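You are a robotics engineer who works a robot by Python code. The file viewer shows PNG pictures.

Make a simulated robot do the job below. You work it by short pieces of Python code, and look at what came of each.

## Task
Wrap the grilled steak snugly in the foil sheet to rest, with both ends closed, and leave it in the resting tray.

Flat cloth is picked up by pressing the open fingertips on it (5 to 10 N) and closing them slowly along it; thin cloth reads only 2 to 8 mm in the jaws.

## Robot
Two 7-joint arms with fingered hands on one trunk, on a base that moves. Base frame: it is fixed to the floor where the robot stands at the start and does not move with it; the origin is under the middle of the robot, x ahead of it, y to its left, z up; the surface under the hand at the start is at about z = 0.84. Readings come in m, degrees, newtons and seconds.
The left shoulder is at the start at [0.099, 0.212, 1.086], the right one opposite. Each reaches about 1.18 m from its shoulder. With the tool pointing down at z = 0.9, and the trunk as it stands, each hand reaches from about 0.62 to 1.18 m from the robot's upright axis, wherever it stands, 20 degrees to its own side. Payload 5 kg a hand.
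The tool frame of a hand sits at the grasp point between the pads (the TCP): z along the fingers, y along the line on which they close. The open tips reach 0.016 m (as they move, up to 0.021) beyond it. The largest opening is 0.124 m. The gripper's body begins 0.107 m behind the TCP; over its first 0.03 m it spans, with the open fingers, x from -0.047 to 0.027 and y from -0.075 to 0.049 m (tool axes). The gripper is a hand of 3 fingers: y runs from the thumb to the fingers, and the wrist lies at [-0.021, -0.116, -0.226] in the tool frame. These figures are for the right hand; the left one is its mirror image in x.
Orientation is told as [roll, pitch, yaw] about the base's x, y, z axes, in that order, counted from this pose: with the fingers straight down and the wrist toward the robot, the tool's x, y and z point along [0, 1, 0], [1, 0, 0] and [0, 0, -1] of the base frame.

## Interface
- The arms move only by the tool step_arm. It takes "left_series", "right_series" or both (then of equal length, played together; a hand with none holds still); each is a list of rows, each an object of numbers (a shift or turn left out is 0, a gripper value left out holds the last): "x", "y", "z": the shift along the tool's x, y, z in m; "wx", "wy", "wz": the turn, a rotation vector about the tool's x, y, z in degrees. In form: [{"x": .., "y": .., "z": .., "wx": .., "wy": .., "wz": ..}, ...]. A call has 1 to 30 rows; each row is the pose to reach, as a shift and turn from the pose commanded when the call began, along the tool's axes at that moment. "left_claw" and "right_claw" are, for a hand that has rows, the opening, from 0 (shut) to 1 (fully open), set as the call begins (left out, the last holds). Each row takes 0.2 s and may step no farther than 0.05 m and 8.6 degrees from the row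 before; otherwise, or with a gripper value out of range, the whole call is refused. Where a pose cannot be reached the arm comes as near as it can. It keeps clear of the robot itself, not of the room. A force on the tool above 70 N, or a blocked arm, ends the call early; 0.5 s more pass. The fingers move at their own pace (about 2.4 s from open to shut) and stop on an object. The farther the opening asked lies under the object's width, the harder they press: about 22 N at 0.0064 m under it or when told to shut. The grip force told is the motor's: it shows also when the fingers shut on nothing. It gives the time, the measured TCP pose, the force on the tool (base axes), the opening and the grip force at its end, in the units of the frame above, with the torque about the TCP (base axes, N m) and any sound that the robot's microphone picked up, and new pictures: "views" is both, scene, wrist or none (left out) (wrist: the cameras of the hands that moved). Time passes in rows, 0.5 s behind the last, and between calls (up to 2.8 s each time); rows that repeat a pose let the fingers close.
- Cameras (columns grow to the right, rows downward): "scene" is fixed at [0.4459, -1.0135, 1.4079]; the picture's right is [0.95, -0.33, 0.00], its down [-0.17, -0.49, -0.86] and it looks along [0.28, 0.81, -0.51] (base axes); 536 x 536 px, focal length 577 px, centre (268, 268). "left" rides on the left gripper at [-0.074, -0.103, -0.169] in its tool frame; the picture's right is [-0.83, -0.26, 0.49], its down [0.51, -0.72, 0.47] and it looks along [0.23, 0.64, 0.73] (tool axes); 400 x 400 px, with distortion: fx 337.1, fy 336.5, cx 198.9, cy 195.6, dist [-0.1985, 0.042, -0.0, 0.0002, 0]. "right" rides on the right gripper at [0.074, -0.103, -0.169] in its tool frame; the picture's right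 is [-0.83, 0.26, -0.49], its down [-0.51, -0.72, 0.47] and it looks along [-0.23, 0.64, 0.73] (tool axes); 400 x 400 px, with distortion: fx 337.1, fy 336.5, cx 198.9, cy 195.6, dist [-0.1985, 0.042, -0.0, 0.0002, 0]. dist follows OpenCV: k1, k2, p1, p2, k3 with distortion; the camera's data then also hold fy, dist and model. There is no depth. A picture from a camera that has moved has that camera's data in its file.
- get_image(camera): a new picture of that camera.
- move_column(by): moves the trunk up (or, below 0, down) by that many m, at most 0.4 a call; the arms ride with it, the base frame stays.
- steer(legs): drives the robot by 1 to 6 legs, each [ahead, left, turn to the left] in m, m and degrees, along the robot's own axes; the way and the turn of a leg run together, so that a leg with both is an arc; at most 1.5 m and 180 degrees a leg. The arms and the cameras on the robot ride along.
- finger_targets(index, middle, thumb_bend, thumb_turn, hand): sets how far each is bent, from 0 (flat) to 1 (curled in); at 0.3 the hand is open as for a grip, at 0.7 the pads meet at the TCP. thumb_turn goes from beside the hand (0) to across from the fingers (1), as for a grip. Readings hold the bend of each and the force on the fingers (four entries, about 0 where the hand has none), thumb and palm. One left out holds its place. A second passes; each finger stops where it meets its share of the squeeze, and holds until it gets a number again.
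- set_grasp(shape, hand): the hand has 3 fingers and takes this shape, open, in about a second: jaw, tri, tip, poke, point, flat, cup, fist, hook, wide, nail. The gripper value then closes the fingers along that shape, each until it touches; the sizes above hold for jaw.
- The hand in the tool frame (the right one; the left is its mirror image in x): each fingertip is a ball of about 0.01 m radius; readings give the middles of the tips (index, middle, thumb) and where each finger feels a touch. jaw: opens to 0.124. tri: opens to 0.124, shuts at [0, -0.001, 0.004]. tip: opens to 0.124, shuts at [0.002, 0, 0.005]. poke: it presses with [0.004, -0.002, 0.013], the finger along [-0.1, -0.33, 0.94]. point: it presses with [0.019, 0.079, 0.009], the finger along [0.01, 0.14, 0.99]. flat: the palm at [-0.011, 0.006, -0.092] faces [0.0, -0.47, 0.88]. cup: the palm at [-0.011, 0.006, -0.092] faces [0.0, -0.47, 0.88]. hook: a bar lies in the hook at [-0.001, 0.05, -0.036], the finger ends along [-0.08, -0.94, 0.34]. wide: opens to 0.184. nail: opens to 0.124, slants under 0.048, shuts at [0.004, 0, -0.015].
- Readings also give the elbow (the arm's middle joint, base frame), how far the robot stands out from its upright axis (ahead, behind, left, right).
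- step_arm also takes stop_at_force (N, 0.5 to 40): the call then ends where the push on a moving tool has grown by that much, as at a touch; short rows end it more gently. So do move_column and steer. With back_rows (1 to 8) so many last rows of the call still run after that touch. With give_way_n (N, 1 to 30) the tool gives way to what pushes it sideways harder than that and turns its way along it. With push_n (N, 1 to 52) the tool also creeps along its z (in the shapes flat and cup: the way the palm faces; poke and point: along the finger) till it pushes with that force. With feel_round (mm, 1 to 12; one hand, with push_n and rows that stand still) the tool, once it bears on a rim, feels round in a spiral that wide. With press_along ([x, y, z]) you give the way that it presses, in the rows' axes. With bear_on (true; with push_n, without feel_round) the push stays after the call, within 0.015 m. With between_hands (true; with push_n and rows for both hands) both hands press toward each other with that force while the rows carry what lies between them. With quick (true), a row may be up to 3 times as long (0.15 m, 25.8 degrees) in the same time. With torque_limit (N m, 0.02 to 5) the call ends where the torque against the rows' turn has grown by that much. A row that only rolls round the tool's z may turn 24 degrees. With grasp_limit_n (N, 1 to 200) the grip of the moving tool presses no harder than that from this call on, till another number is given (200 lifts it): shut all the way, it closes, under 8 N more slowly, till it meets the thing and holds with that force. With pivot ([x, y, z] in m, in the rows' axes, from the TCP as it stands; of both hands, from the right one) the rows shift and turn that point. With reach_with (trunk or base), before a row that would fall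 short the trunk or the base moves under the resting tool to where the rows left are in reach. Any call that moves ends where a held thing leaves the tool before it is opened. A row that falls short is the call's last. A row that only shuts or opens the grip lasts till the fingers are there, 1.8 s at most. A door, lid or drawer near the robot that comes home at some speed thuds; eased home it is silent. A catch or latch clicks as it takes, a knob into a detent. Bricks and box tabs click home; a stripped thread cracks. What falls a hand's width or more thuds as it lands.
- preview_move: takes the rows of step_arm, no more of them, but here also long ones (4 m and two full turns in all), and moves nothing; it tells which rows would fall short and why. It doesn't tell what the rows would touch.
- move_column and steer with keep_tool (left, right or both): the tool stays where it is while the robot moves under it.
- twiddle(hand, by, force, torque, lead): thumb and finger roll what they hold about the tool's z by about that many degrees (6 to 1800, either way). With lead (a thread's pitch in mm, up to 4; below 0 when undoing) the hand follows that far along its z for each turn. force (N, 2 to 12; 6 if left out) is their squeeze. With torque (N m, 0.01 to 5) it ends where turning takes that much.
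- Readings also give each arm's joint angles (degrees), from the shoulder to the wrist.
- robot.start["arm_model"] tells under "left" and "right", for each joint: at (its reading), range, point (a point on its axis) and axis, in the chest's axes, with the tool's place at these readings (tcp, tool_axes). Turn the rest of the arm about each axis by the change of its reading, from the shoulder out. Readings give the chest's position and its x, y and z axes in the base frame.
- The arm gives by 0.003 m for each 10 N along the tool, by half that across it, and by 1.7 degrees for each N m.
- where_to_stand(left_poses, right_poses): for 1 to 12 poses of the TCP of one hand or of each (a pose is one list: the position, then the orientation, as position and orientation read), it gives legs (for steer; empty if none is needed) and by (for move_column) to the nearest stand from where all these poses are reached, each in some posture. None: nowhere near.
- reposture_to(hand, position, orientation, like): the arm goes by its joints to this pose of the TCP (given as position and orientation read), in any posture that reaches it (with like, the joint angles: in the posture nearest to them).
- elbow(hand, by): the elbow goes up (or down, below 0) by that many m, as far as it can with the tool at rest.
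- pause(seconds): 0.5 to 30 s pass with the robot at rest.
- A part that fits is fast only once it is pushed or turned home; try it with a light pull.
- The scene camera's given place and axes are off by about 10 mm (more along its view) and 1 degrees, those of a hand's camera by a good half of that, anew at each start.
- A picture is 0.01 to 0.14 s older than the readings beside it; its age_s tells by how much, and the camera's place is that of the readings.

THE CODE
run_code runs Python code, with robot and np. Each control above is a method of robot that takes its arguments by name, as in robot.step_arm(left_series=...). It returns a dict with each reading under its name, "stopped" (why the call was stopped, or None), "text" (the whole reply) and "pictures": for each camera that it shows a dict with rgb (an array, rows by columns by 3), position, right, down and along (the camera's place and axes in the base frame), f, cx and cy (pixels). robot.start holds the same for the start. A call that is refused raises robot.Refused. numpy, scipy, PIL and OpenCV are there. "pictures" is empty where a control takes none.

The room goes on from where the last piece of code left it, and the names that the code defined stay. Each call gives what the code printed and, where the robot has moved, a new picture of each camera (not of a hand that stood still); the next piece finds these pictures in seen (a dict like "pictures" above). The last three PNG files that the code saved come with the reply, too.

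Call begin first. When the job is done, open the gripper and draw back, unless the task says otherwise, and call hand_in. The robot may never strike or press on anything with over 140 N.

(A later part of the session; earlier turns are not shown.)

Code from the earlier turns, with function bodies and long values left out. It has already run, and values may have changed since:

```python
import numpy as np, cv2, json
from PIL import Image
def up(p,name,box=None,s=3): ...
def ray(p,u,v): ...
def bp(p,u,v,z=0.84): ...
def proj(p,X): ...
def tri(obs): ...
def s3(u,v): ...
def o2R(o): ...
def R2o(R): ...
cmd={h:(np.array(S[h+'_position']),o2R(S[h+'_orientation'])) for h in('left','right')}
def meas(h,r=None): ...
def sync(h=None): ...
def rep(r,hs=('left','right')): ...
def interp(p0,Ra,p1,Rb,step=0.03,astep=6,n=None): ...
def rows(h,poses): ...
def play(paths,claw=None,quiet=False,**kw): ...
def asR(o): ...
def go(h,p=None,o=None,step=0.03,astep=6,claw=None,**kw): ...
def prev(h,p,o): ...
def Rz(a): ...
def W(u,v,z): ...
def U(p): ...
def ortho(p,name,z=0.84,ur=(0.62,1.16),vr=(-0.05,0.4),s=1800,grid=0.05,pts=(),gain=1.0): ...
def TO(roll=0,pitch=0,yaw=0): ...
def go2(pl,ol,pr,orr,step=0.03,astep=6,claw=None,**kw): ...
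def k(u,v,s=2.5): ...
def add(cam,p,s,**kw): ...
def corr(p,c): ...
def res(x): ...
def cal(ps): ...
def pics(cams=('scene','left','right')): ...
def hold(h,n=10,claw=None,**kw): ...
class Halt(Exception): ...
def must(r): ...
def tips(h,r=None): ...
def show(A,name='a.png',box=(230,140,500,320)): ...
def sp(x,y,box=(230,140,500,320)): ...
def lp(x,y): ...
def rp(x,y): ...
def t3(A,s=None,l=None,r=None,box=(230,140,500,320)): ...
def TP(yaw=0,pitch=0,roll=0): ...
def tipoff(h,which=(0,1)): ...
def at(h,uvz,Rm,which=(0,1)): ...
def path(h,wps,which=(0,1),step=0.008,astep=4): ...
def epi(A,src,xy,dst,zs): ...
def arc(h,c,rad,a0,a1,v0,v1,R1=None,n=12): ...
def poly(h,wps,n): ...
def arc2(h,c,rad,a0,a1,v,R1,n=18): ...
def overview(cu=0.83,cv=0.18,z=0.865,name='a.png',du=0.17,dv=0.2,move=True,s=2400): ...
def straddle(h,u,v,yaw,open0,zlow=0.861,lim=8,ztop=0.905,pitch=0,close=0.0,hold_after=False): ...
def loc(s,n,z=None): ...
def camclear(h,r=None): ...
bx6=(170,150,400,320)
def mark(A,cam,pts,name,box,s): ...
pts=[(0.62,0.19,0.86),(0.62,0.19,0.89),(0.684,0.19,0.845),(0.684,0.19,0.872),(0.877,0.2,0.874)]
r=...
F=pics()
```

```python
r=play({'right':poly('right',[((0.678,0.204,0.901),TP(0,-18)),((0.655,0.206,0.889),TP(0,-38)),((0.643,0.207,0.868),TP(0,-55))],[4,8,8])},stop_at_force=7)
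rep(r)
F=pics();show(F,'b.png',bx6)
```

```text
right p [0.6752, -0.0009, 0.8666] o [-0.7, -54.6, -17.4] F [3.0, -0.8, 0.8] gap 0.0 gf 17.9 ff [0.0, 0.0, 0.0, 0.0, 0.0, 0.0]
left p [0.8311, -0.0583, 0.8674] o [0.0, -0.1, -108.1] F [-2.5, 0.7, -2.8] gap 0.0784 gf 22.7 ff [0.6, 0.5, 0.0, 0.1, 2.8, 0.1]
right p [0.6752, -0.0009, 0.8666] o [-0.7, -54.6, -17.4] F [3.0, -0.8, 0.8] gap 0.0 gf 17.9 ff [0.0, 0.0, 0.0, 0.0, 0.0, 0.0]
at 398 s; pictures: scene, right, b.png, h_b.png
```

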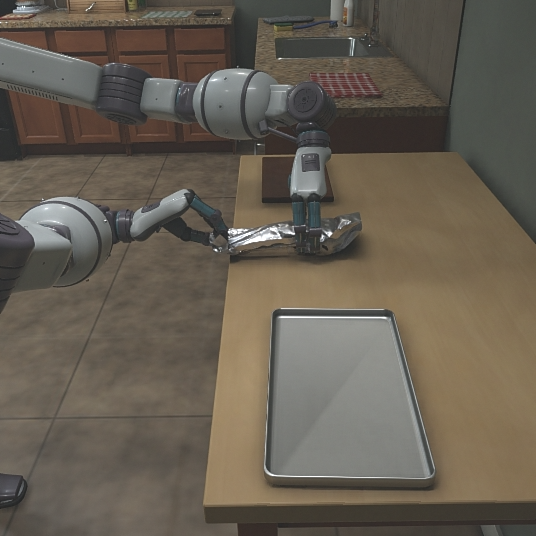

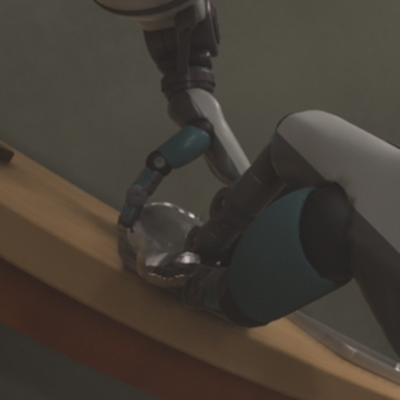

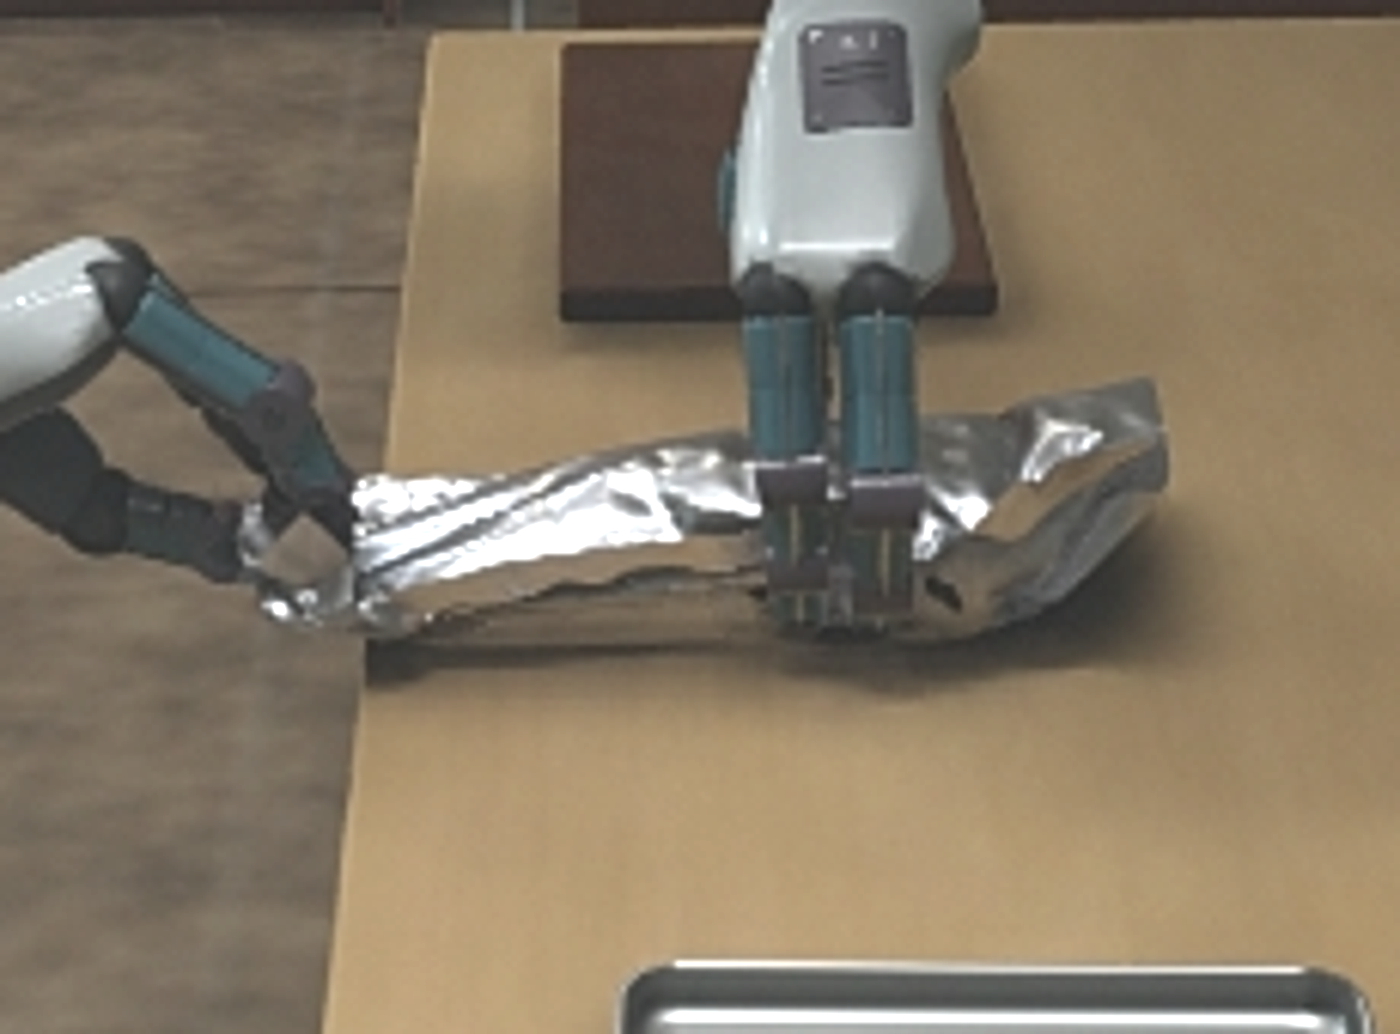

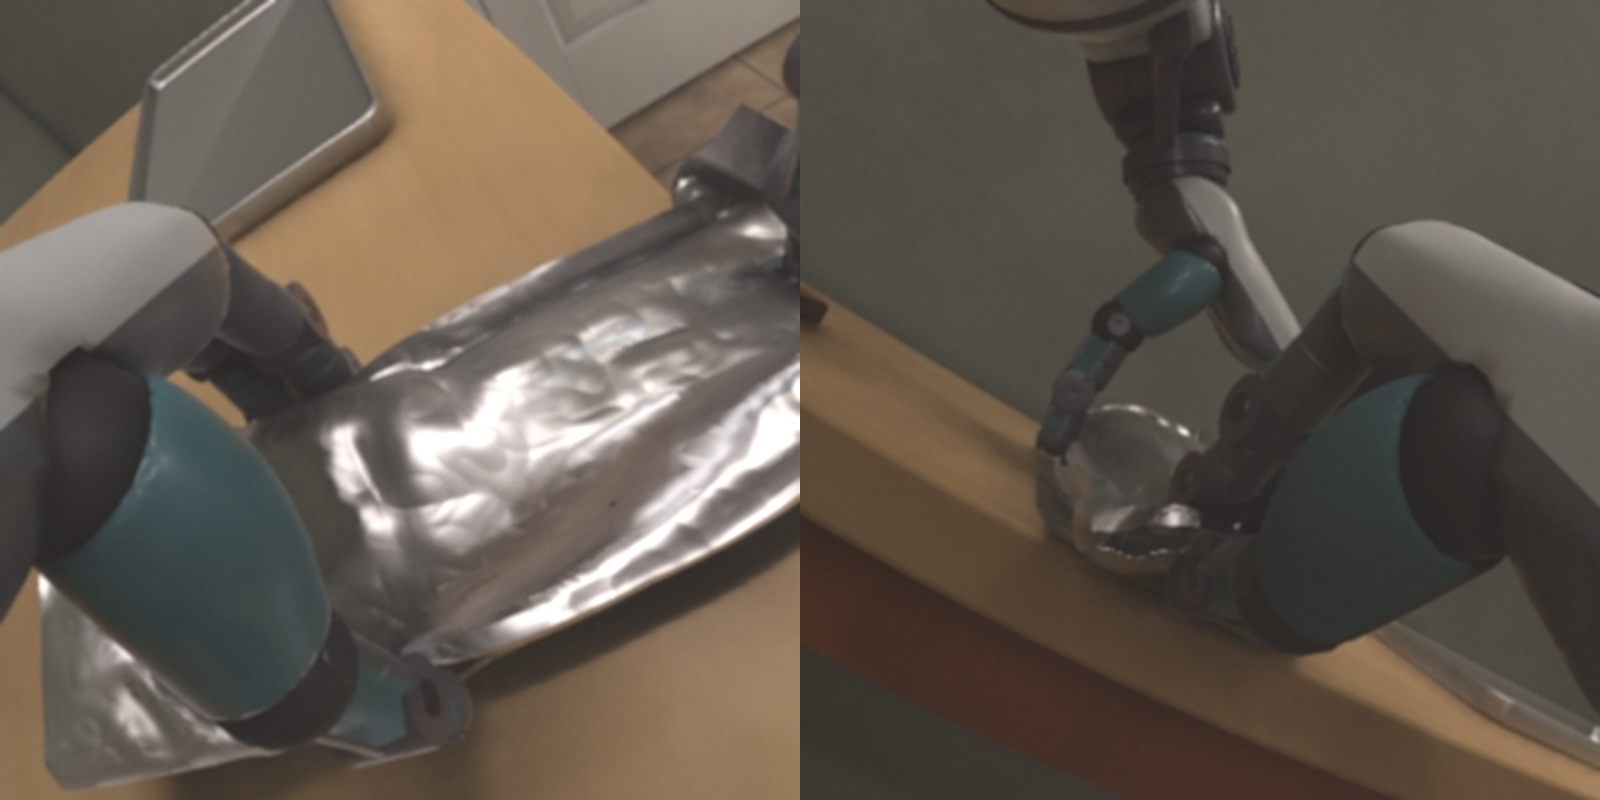

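```python
r=go('right',W(0.646,0.207,0.866),step=0.002,quiet=True)
r=hold('right',5,claw=0.35,quiet=True)
r=go('right',W(0.585,0.207,0.872),step=0.008)
r=go('right',W(0.58,0.19,0.93),TP(0,-30),quiet=True);rep(r)
F=pics();show(F,'b.png',bx6)
```

```text
right p [0.6195, 0.0145, 0.872] o [-0.8, -54.4, -17.3] F [0.0, -0.1, 0.9] gap 0.0422 gf 0.0 ff [0.0, 0.0, 0.1, 0.0, 0.0, 0.1]
left p [0.831, -0.0584, 0.8671] o [0.0, -0.1, -108.1] F [-0.8, -0.4, -2.8] gap 0.0784 gf 22.8 ff [0.7, 0.6, 0.0, 0.0, 2.8, 0.1]
right p [0.611, 0.0003, 0.9277] o [-0.6, -29.7, -17.4] F [-0.3, -0.6, 0.2] gap 0.0422 gf 0.0 ff [0.0, 0.0, 0.1, 0.1, 0.1, 0.0]
at 404 s; pictures: scene, right, b.png, h_b.png
```

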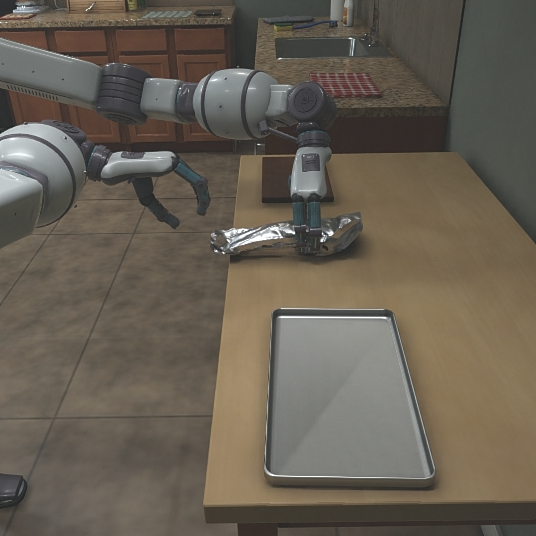

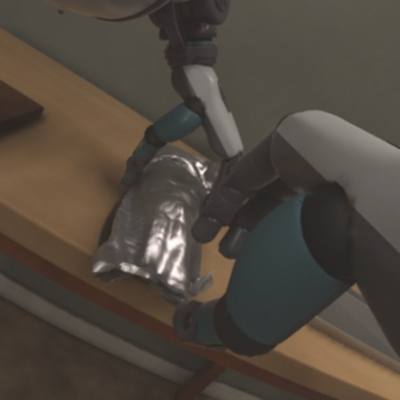

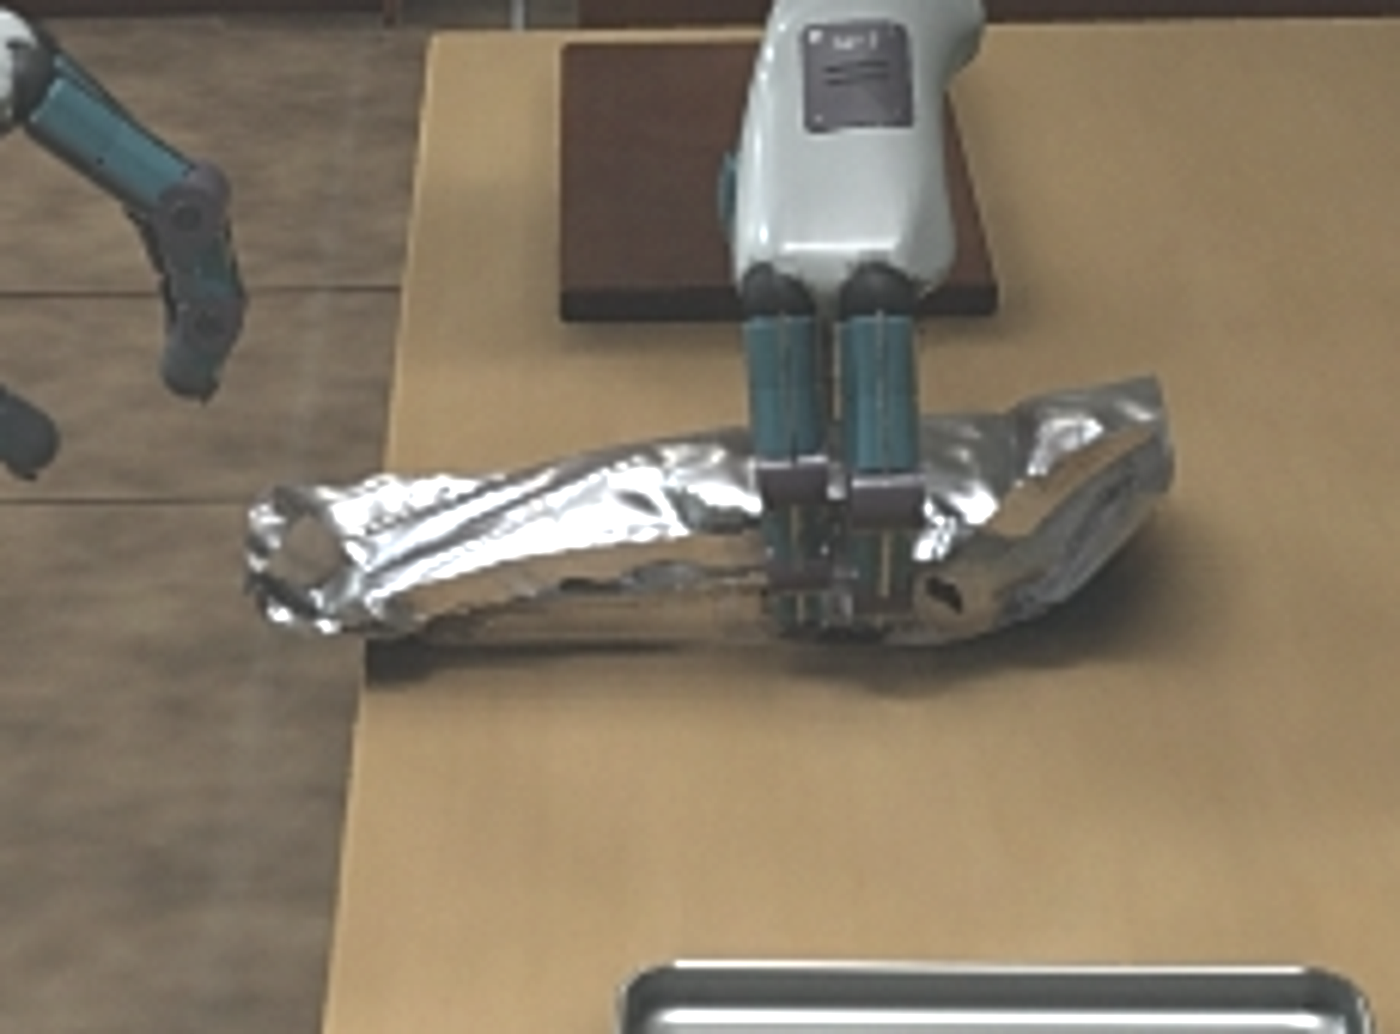

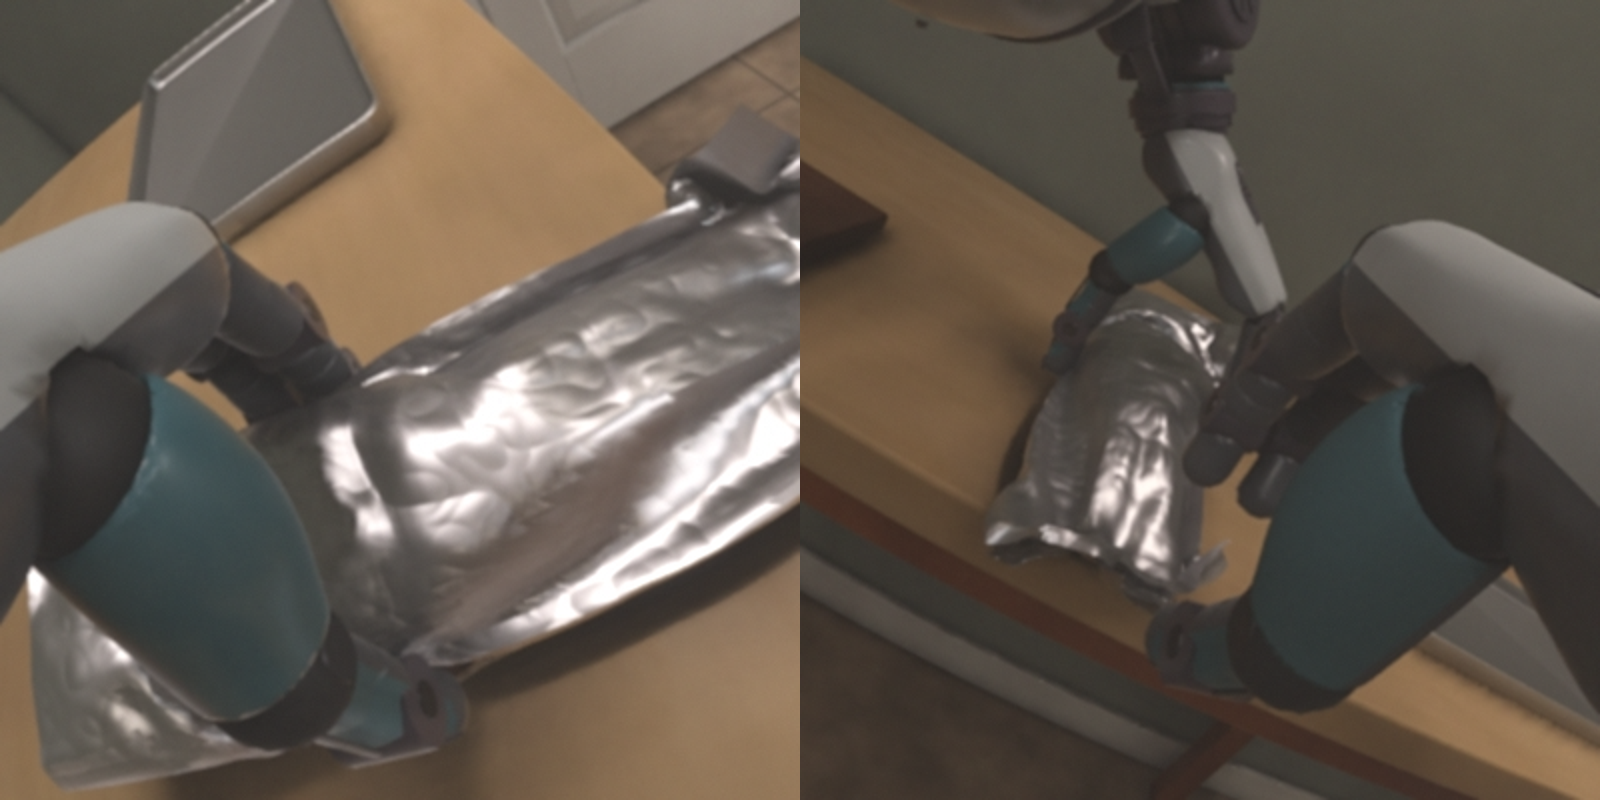

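```python
sync('left');p=U(cmd['left'][0]);print(p)
r=go('left',W(p[0]-0.022,p[1],p[2]),step=0.004,quiet=True)
r=go('left',cmd['left'][0]-[0,0,0.003],step=0.001);r=hold('left',4);print(r['left_mean force'])
r=go('right',W(0.626,0.208,0.915),TP(0,-52),claw=0,quiet=True);hold('right',4,quiet=True)
r=go('right',W(0.626,0.208,0.835),step=0.004,stop_at_force=6);rep(r)
F=pics();show(F,'b.png',bx6)
```

```text
[0.8084 0.2013 0.8671]
left p [0.8093, -0.0505, 0.8661] o [0.1, -0.6, -108.1] F [0.4, -1.0, 2.1] gap 0.0784 gf 21.3 ff [0.7, 0.6, 0.1, 0.1, 2.8, 0.0]
left p [0.8093, -0.0504, 0.8658] o [0.1, -0.6, -108.1] F [-0.2, -1.0, 1.8] gap 0.0785 gf 21.6 ff [0.7, 0.6, 0.0, 0.1, 3.0, 0.0]
[0.48, -1.2, 2.22]
right p [0.6584, 0.0033, 0.8352] o [-0.9, -51.5, -17.3] F [-0.8, 0.1, 0.1] gap 0.0 gf 17.5 ff [0.0, 0.0, 0.1, 0.1, 0.1, 0.1]
left p [0.8094, -0.0507, 0.8659] o [-0.2, -0.4, -108.0] F [1.0, 0.2, 2.4] gap 0.0783 gf 22.2 ff [0.8, 0.4, 0.0, 0.1, 2.9, 0.0]
right p [0.6584, 0.0033, 0.8352] o [-0.9, -51.5, -17.3] F [-0.8, 0.1, 0.1] gap 0.0 gf 17.5 ff [0.0, 0.0, 0.1, 0.1, 0.1, 0.1]
at 415 s; pictures: scene, right, left, b.png, h_b.png
```

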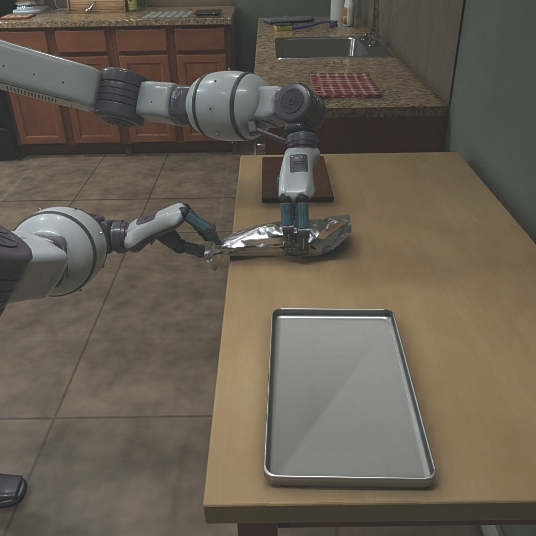

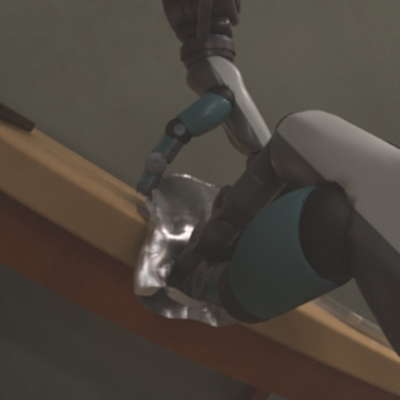

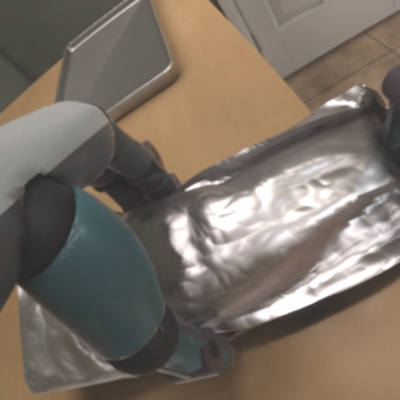

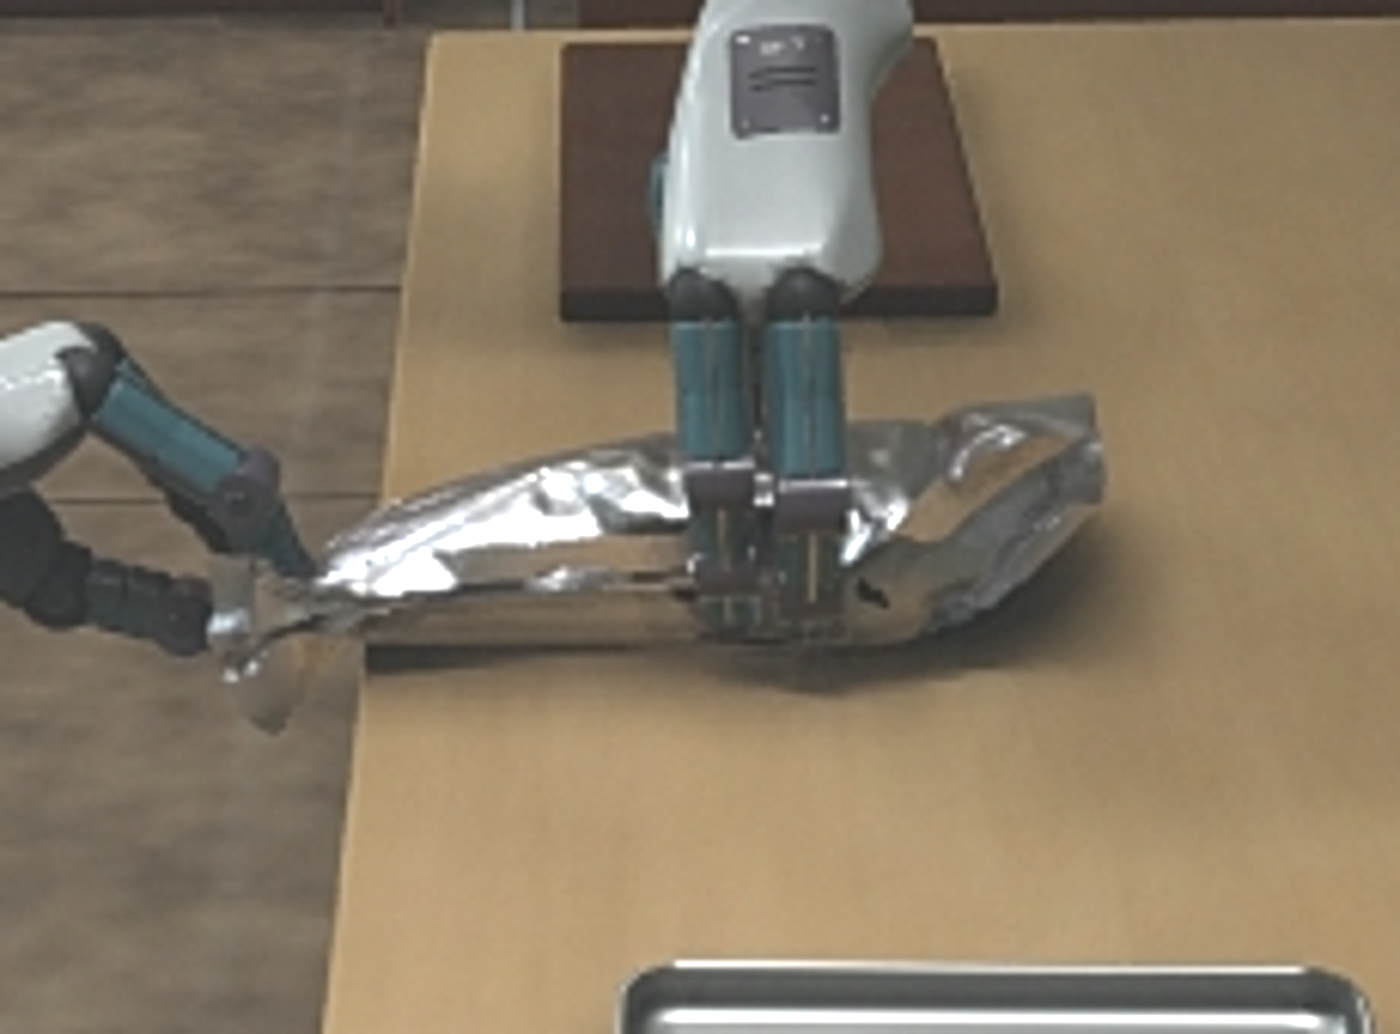

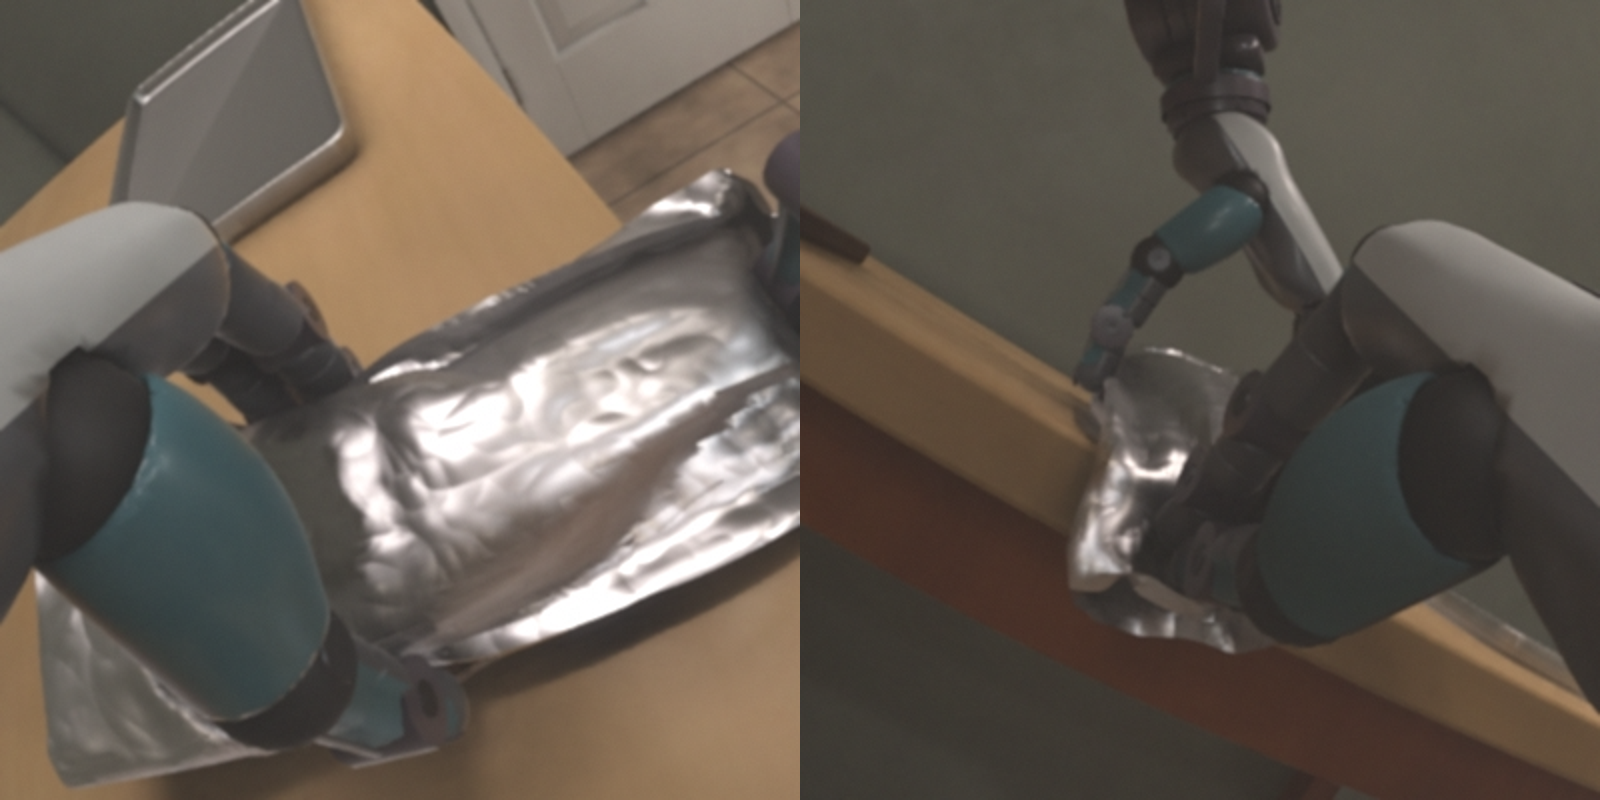

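```python
def stroke(h,pts,Rm=None,step=0.006,f=6,quiet=True):
    p,Ra=cmd[h];out=[]
    for q in pts:
        Rb=Ra if Rm is None else Rm
        out+=interp(p,Ra,W(*q),Rb,step,4);p,Ra=W(*q),Rb
    return play({h:out},stop_at_force=f,quiet=quiet)
def free(h,pts,Rm=None,step=0.015):
    p,Ra=cmd[h];out=[]
    for q in pts:
        Rb=Ra if Rm is None else Rm
        out+=interp(p,Ra,W(*q),Rb,step,6);p,Ra=W(*q),Rb
    return must(play({h:out},quiet=True))
stroke('right',[(0.628,0.208,0.815)])
free('right',[(0.57,0.208,0.825),(0.575,0.19,0.90),(0.628,0.172,0.905)],TP(0,-52))
stroke('right',[(0.628,0.172,0.82),(0.633,0.172,0.812)])
free('right',[(0.57,0.18,0.82),(0.575,0.22,0.895),(0.628,0.248,0.90)])
r=stroke('right',[(0.628,0.248,0.82),(0.633,0.248,0.812)],quiet=False)
free('right',[(0.57,0.24,0.82),(0.56,0.19,0.86)])
F=pics();show(F,'b.png',bx6)
```

```text
right p [0.6776, 0.0393, 0.8097] o [-0.8, -51.5, -17.3] F [-0.3, 0.4, 0.4] gap 0.0 gf 17.7 ff [0.0, 0.0, 0.0, 0.1, 0.0, 0.0]
at 434 s; pictures: scene, right, b.png, h_b.png
```

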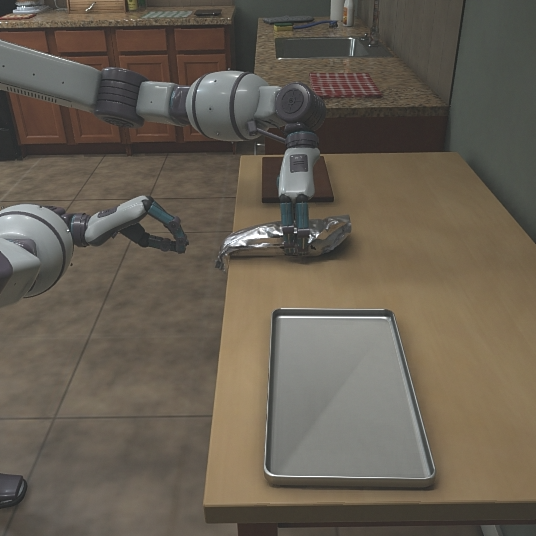

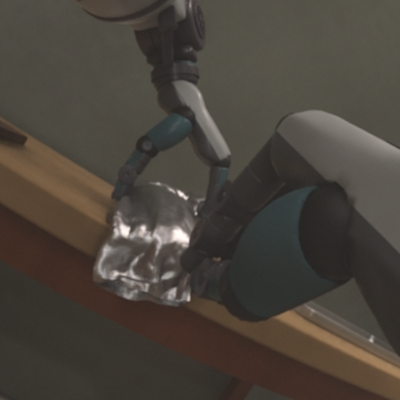

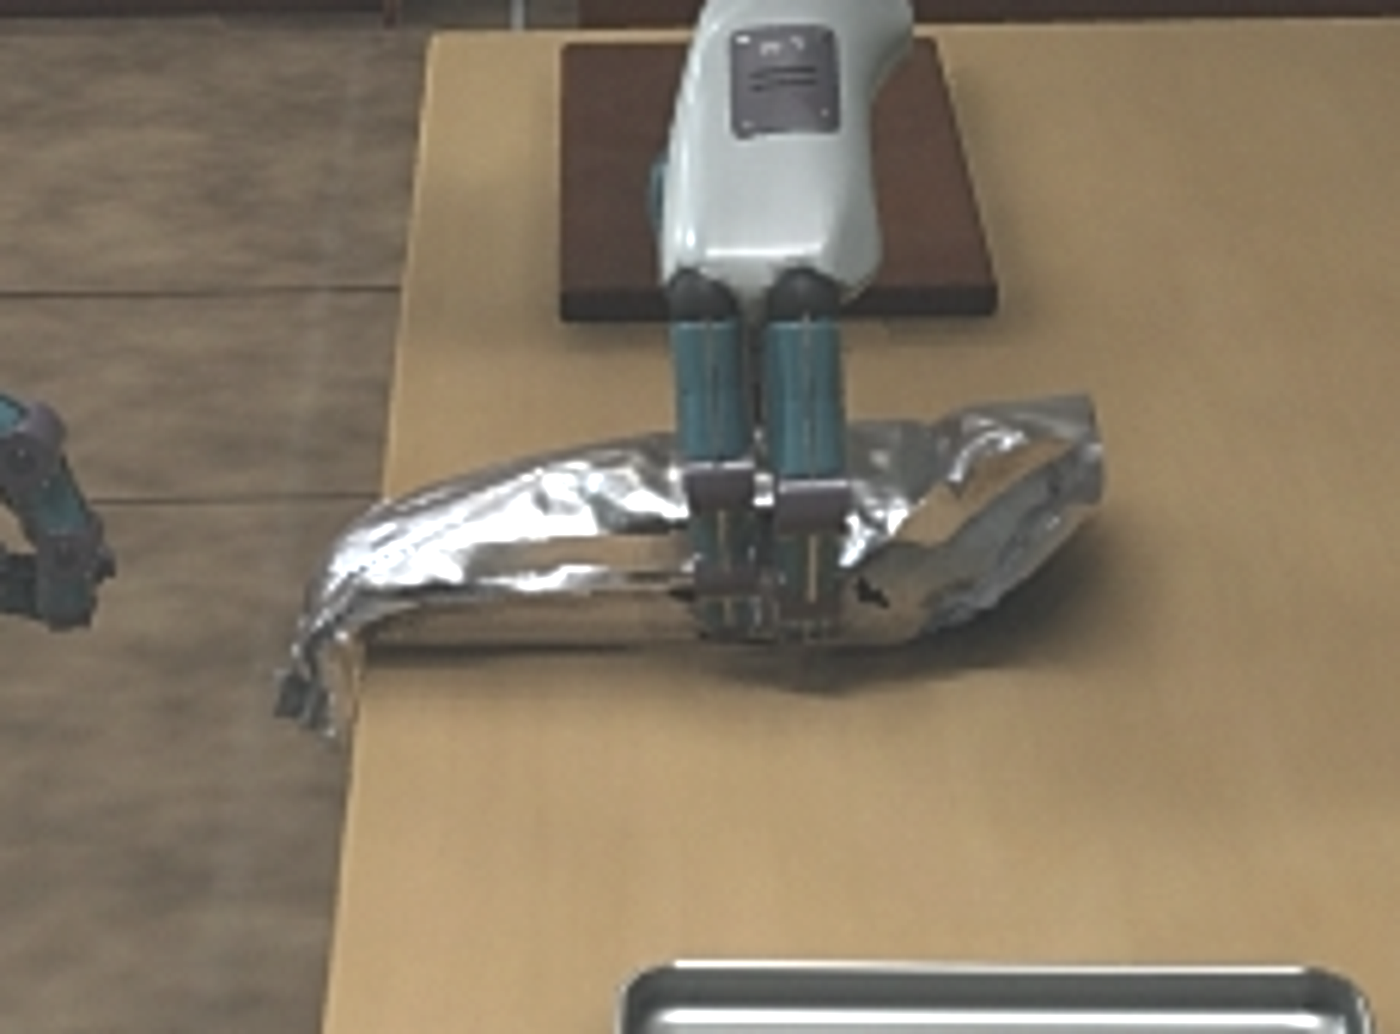

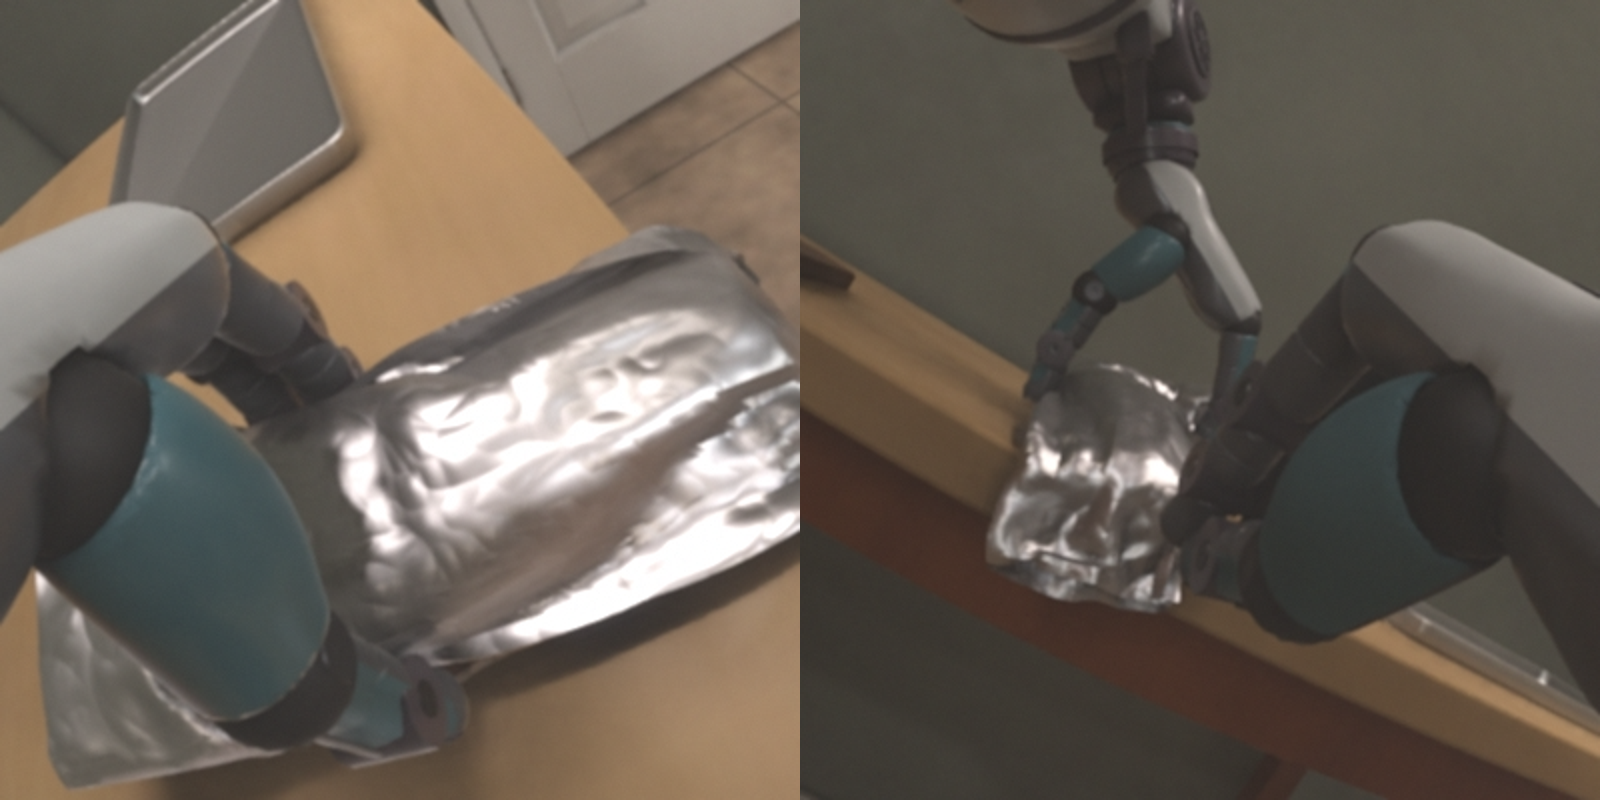

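```python
sync('left');p=U(cmd['left'][0]);print(p)
r=go('left',W(p[0]-0.025,p[1],p[2]),step=0.004);r=hold('left',3)
free('right',[(0.575,0.197,0.856)],TP(0,-60))
r=stroke('right',[(0.645,0.197,0.856)],step=0.003,f=4,quiet=False);print(tips('right'));rep(r,['left'])
F=pics();show(F,'b.png',bx6)
```

```text
[0.7854 0.2019 0.8658]
left p [0.7856, -0.0442, 0.8647] o [-0.1, -0.4, -108.0] F [1.7, -0.6, 2.0] gap 0.0779 gf 22.2 ff [0.8, 0.3, 0.1, 0.0, 2.9, 0.0]
left p [0.7854, -0.0443, 0.8647] o [-0.2, -0.4, -108.0] F [0.7, -0.3, 0.7] gap 0.078 gf 21.7 ff [0.8, 0.4, 0.1, 0.0, 2.9, 0.0]
right p [0.6367, -0.002, 0.8538] o [-0.9, -59.4, -17.3] F [-1.2, 1.0, -0.6] gap 0.0 gf 17.6 ff [0.0, 0.0, 0.1, 0.0, 0.0, 0.0]
STOPPED stopped in row 13 (right hand): the force on the tool changed by as much as was asked; the commanded pose now lies on the row's line, as far along as the tool got
[[0.6126 0.2023 0.8545]
 [0.6113 0.18   0.8553]
 [0.605  0.192  0.8481]]
left p [0.7858, -0.0448, 0.8668] o [-0.1, -0.4, -107.6] F [-0.1, -0.5, -1.7] gap 0.0779 gf 21.5 ff [0.8, 0.4, 0.0, 0.1, 2.8, 0.0]
STOPPED stopped in row 13 (right hand): the force on the tool changed by as much as was asked; the commanded pose now lies on the row's line, as far along as the tool got
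at 440 s; pictures: scene, right, left, b.png, h_b.png
```

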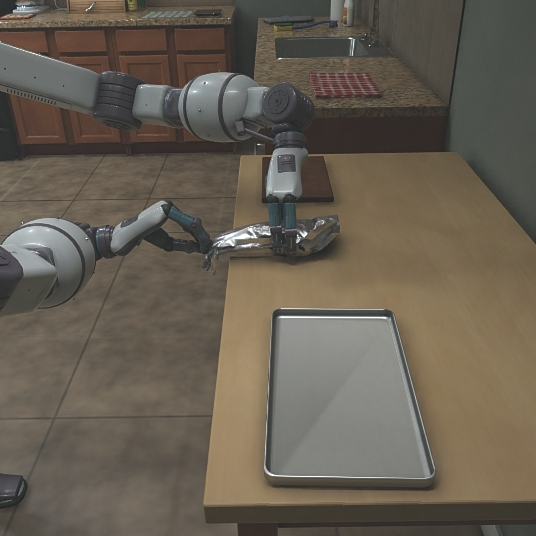

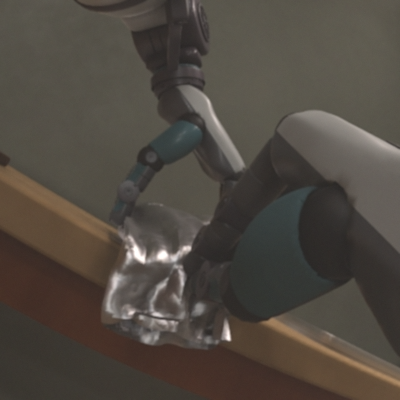

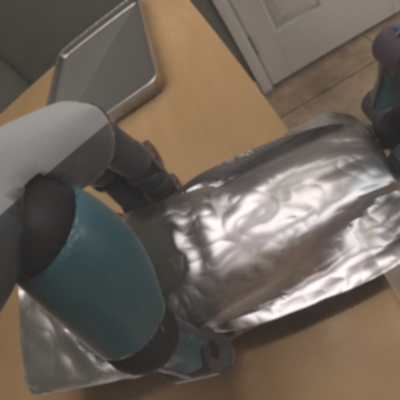

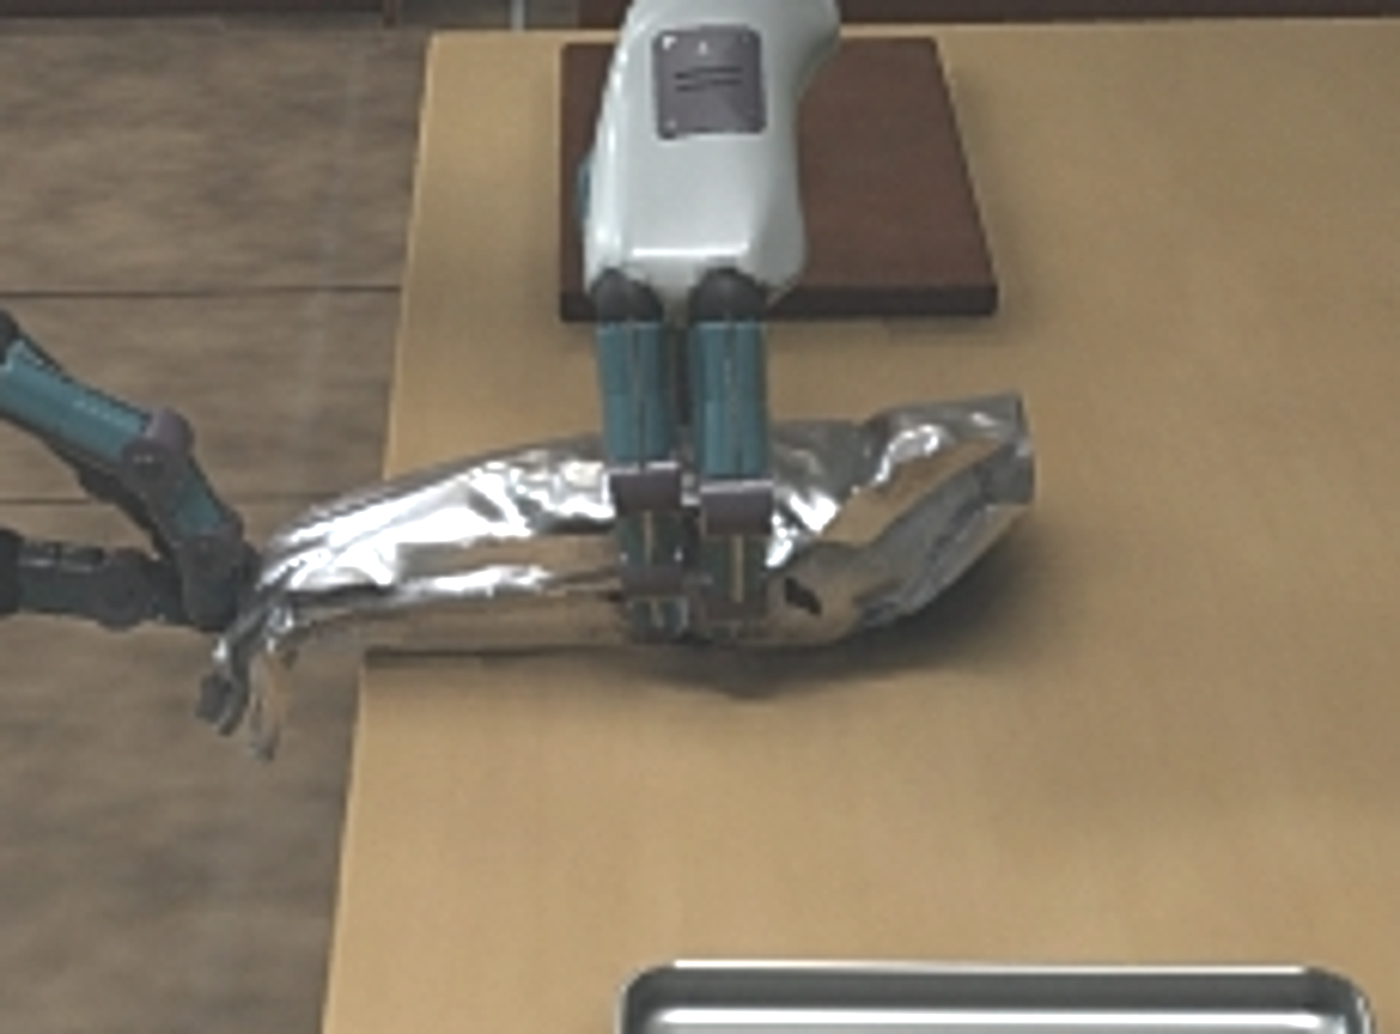

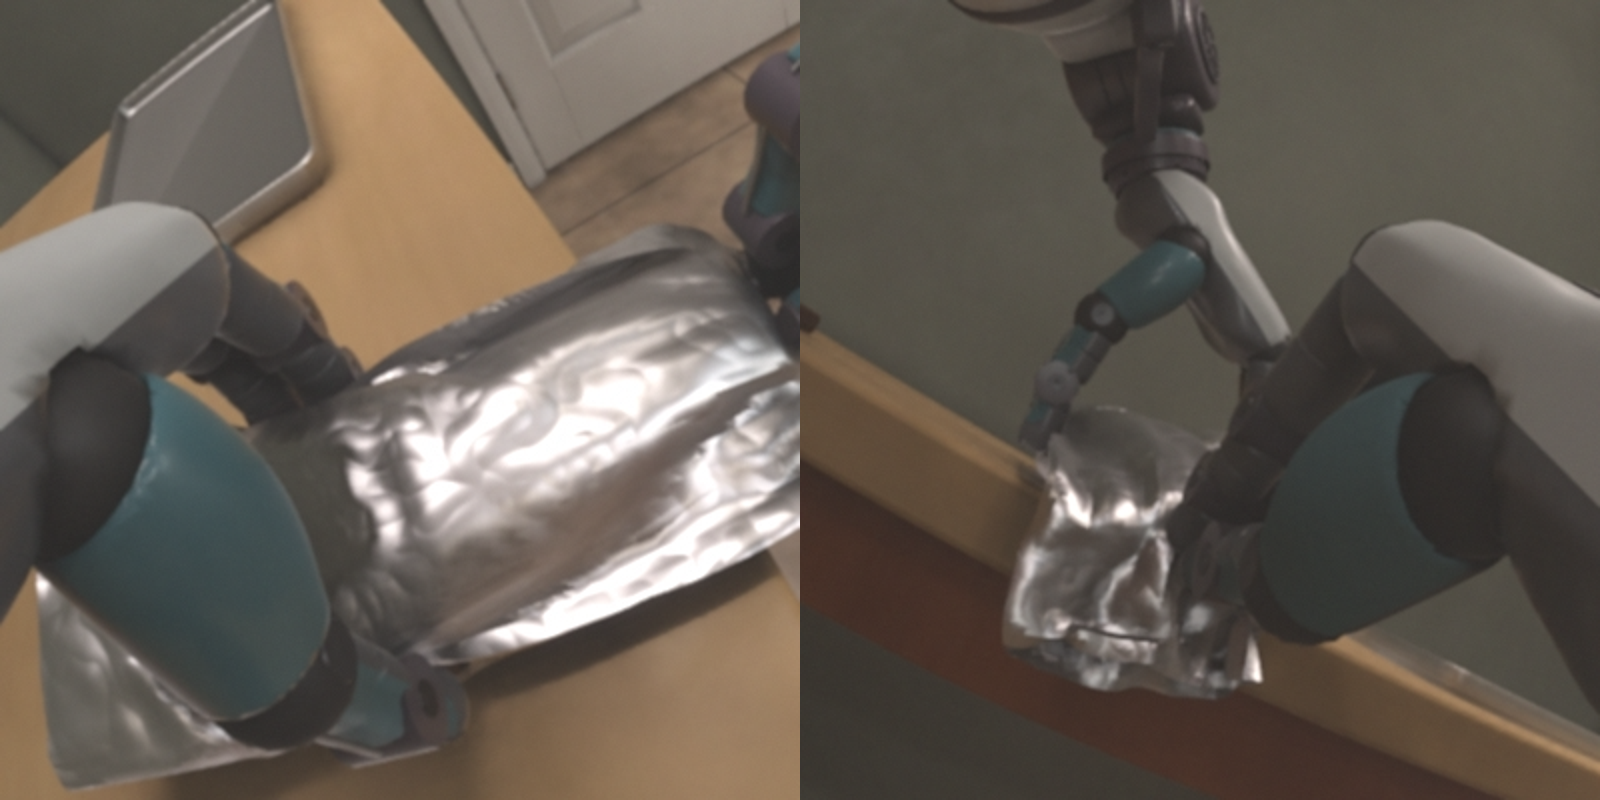

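```python
free('right',[(0.55,0.197,0.858)])
sync('left');p=U(cmd['left'][0])
r=go('left',W(p[0]-0.012,p[1],p[2]-0.002),step=0.004);r=hold('left',3)
print(prev('right',W(0.645,0.2,0.86),TP(0,-75)))
r=must(go('right',W(0.56,0.20,0.861),TP(0,-75),claw=0.44));print(r['right_joint angles'],camclear('right'),tips('right'))
r=stroke('right',[(0.645,0.200,0.861)],step=0.005,f=5,quiet=False);print(tips('right'))
F=pics();show(F,'b.png',bx6)
```

```text
left p [0.7752, -0.0402, 0.8676] o [0.0, -0.6, -107.8] F [1.0, -0.9, 1.8] gap 0.0779 gf 22.0 ff [0.7, 0.6, 0.0, 0.1, 2.9, 0.0]
left p [0.7752, -0.0401, 0.8676] o [-0.1, -0.7, -107.8] F [1.9, -0.6, 1.7] gap 0.0779 gf 21.8 ff [0.8, 0.6, 0.0, 0.0, 2.9, 0.1]
every row is in reach
right fingertips at the last pose, as now bent (base frame): [[0.684, -0.001, 0.865], [0.675, -0.024, 0.863], [0.676, -0.011, 0.857]]
right p [0.5943, 0.0173, 0.8605] o [0.0, -75.0, -17.9] F [-0.2, -0.3, -0.6] gap 0.0535 gf 0.1 ff [0.0, 0.1, 0.0, 0.0, 0.0, 0.0]
[77.8, 31.1, -105.5, 111.3, -67.3, -98.4, 104.8] cam along -0.091 off 0.065 | wrist [0.3116 0.1787 0.8069] elbow [ 0.3075 -0.2352  0.9589] [[0.574  0.2087 0.8956]
 [0.5748 0.1842 0.8948]
 [0.5544 0.1992 0.8227]]
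right p [0.6745, -0.0083, 0.8614] o [-0.1, -75.0, -18.0] F [-0.3, 0.3, -1.0] gap 0.0551 gf 0.0 ff [0.1, 0.0, 0.0, 0.0, 0.1, 0.0]
[[0.6582 0.2091 0.8965]
 [0.6589 0.1846 0.8957]
 [0.6372 0.2006 0.8237]]
at 450 s; pictures: scene, right, left, b.png, h_b.png
```

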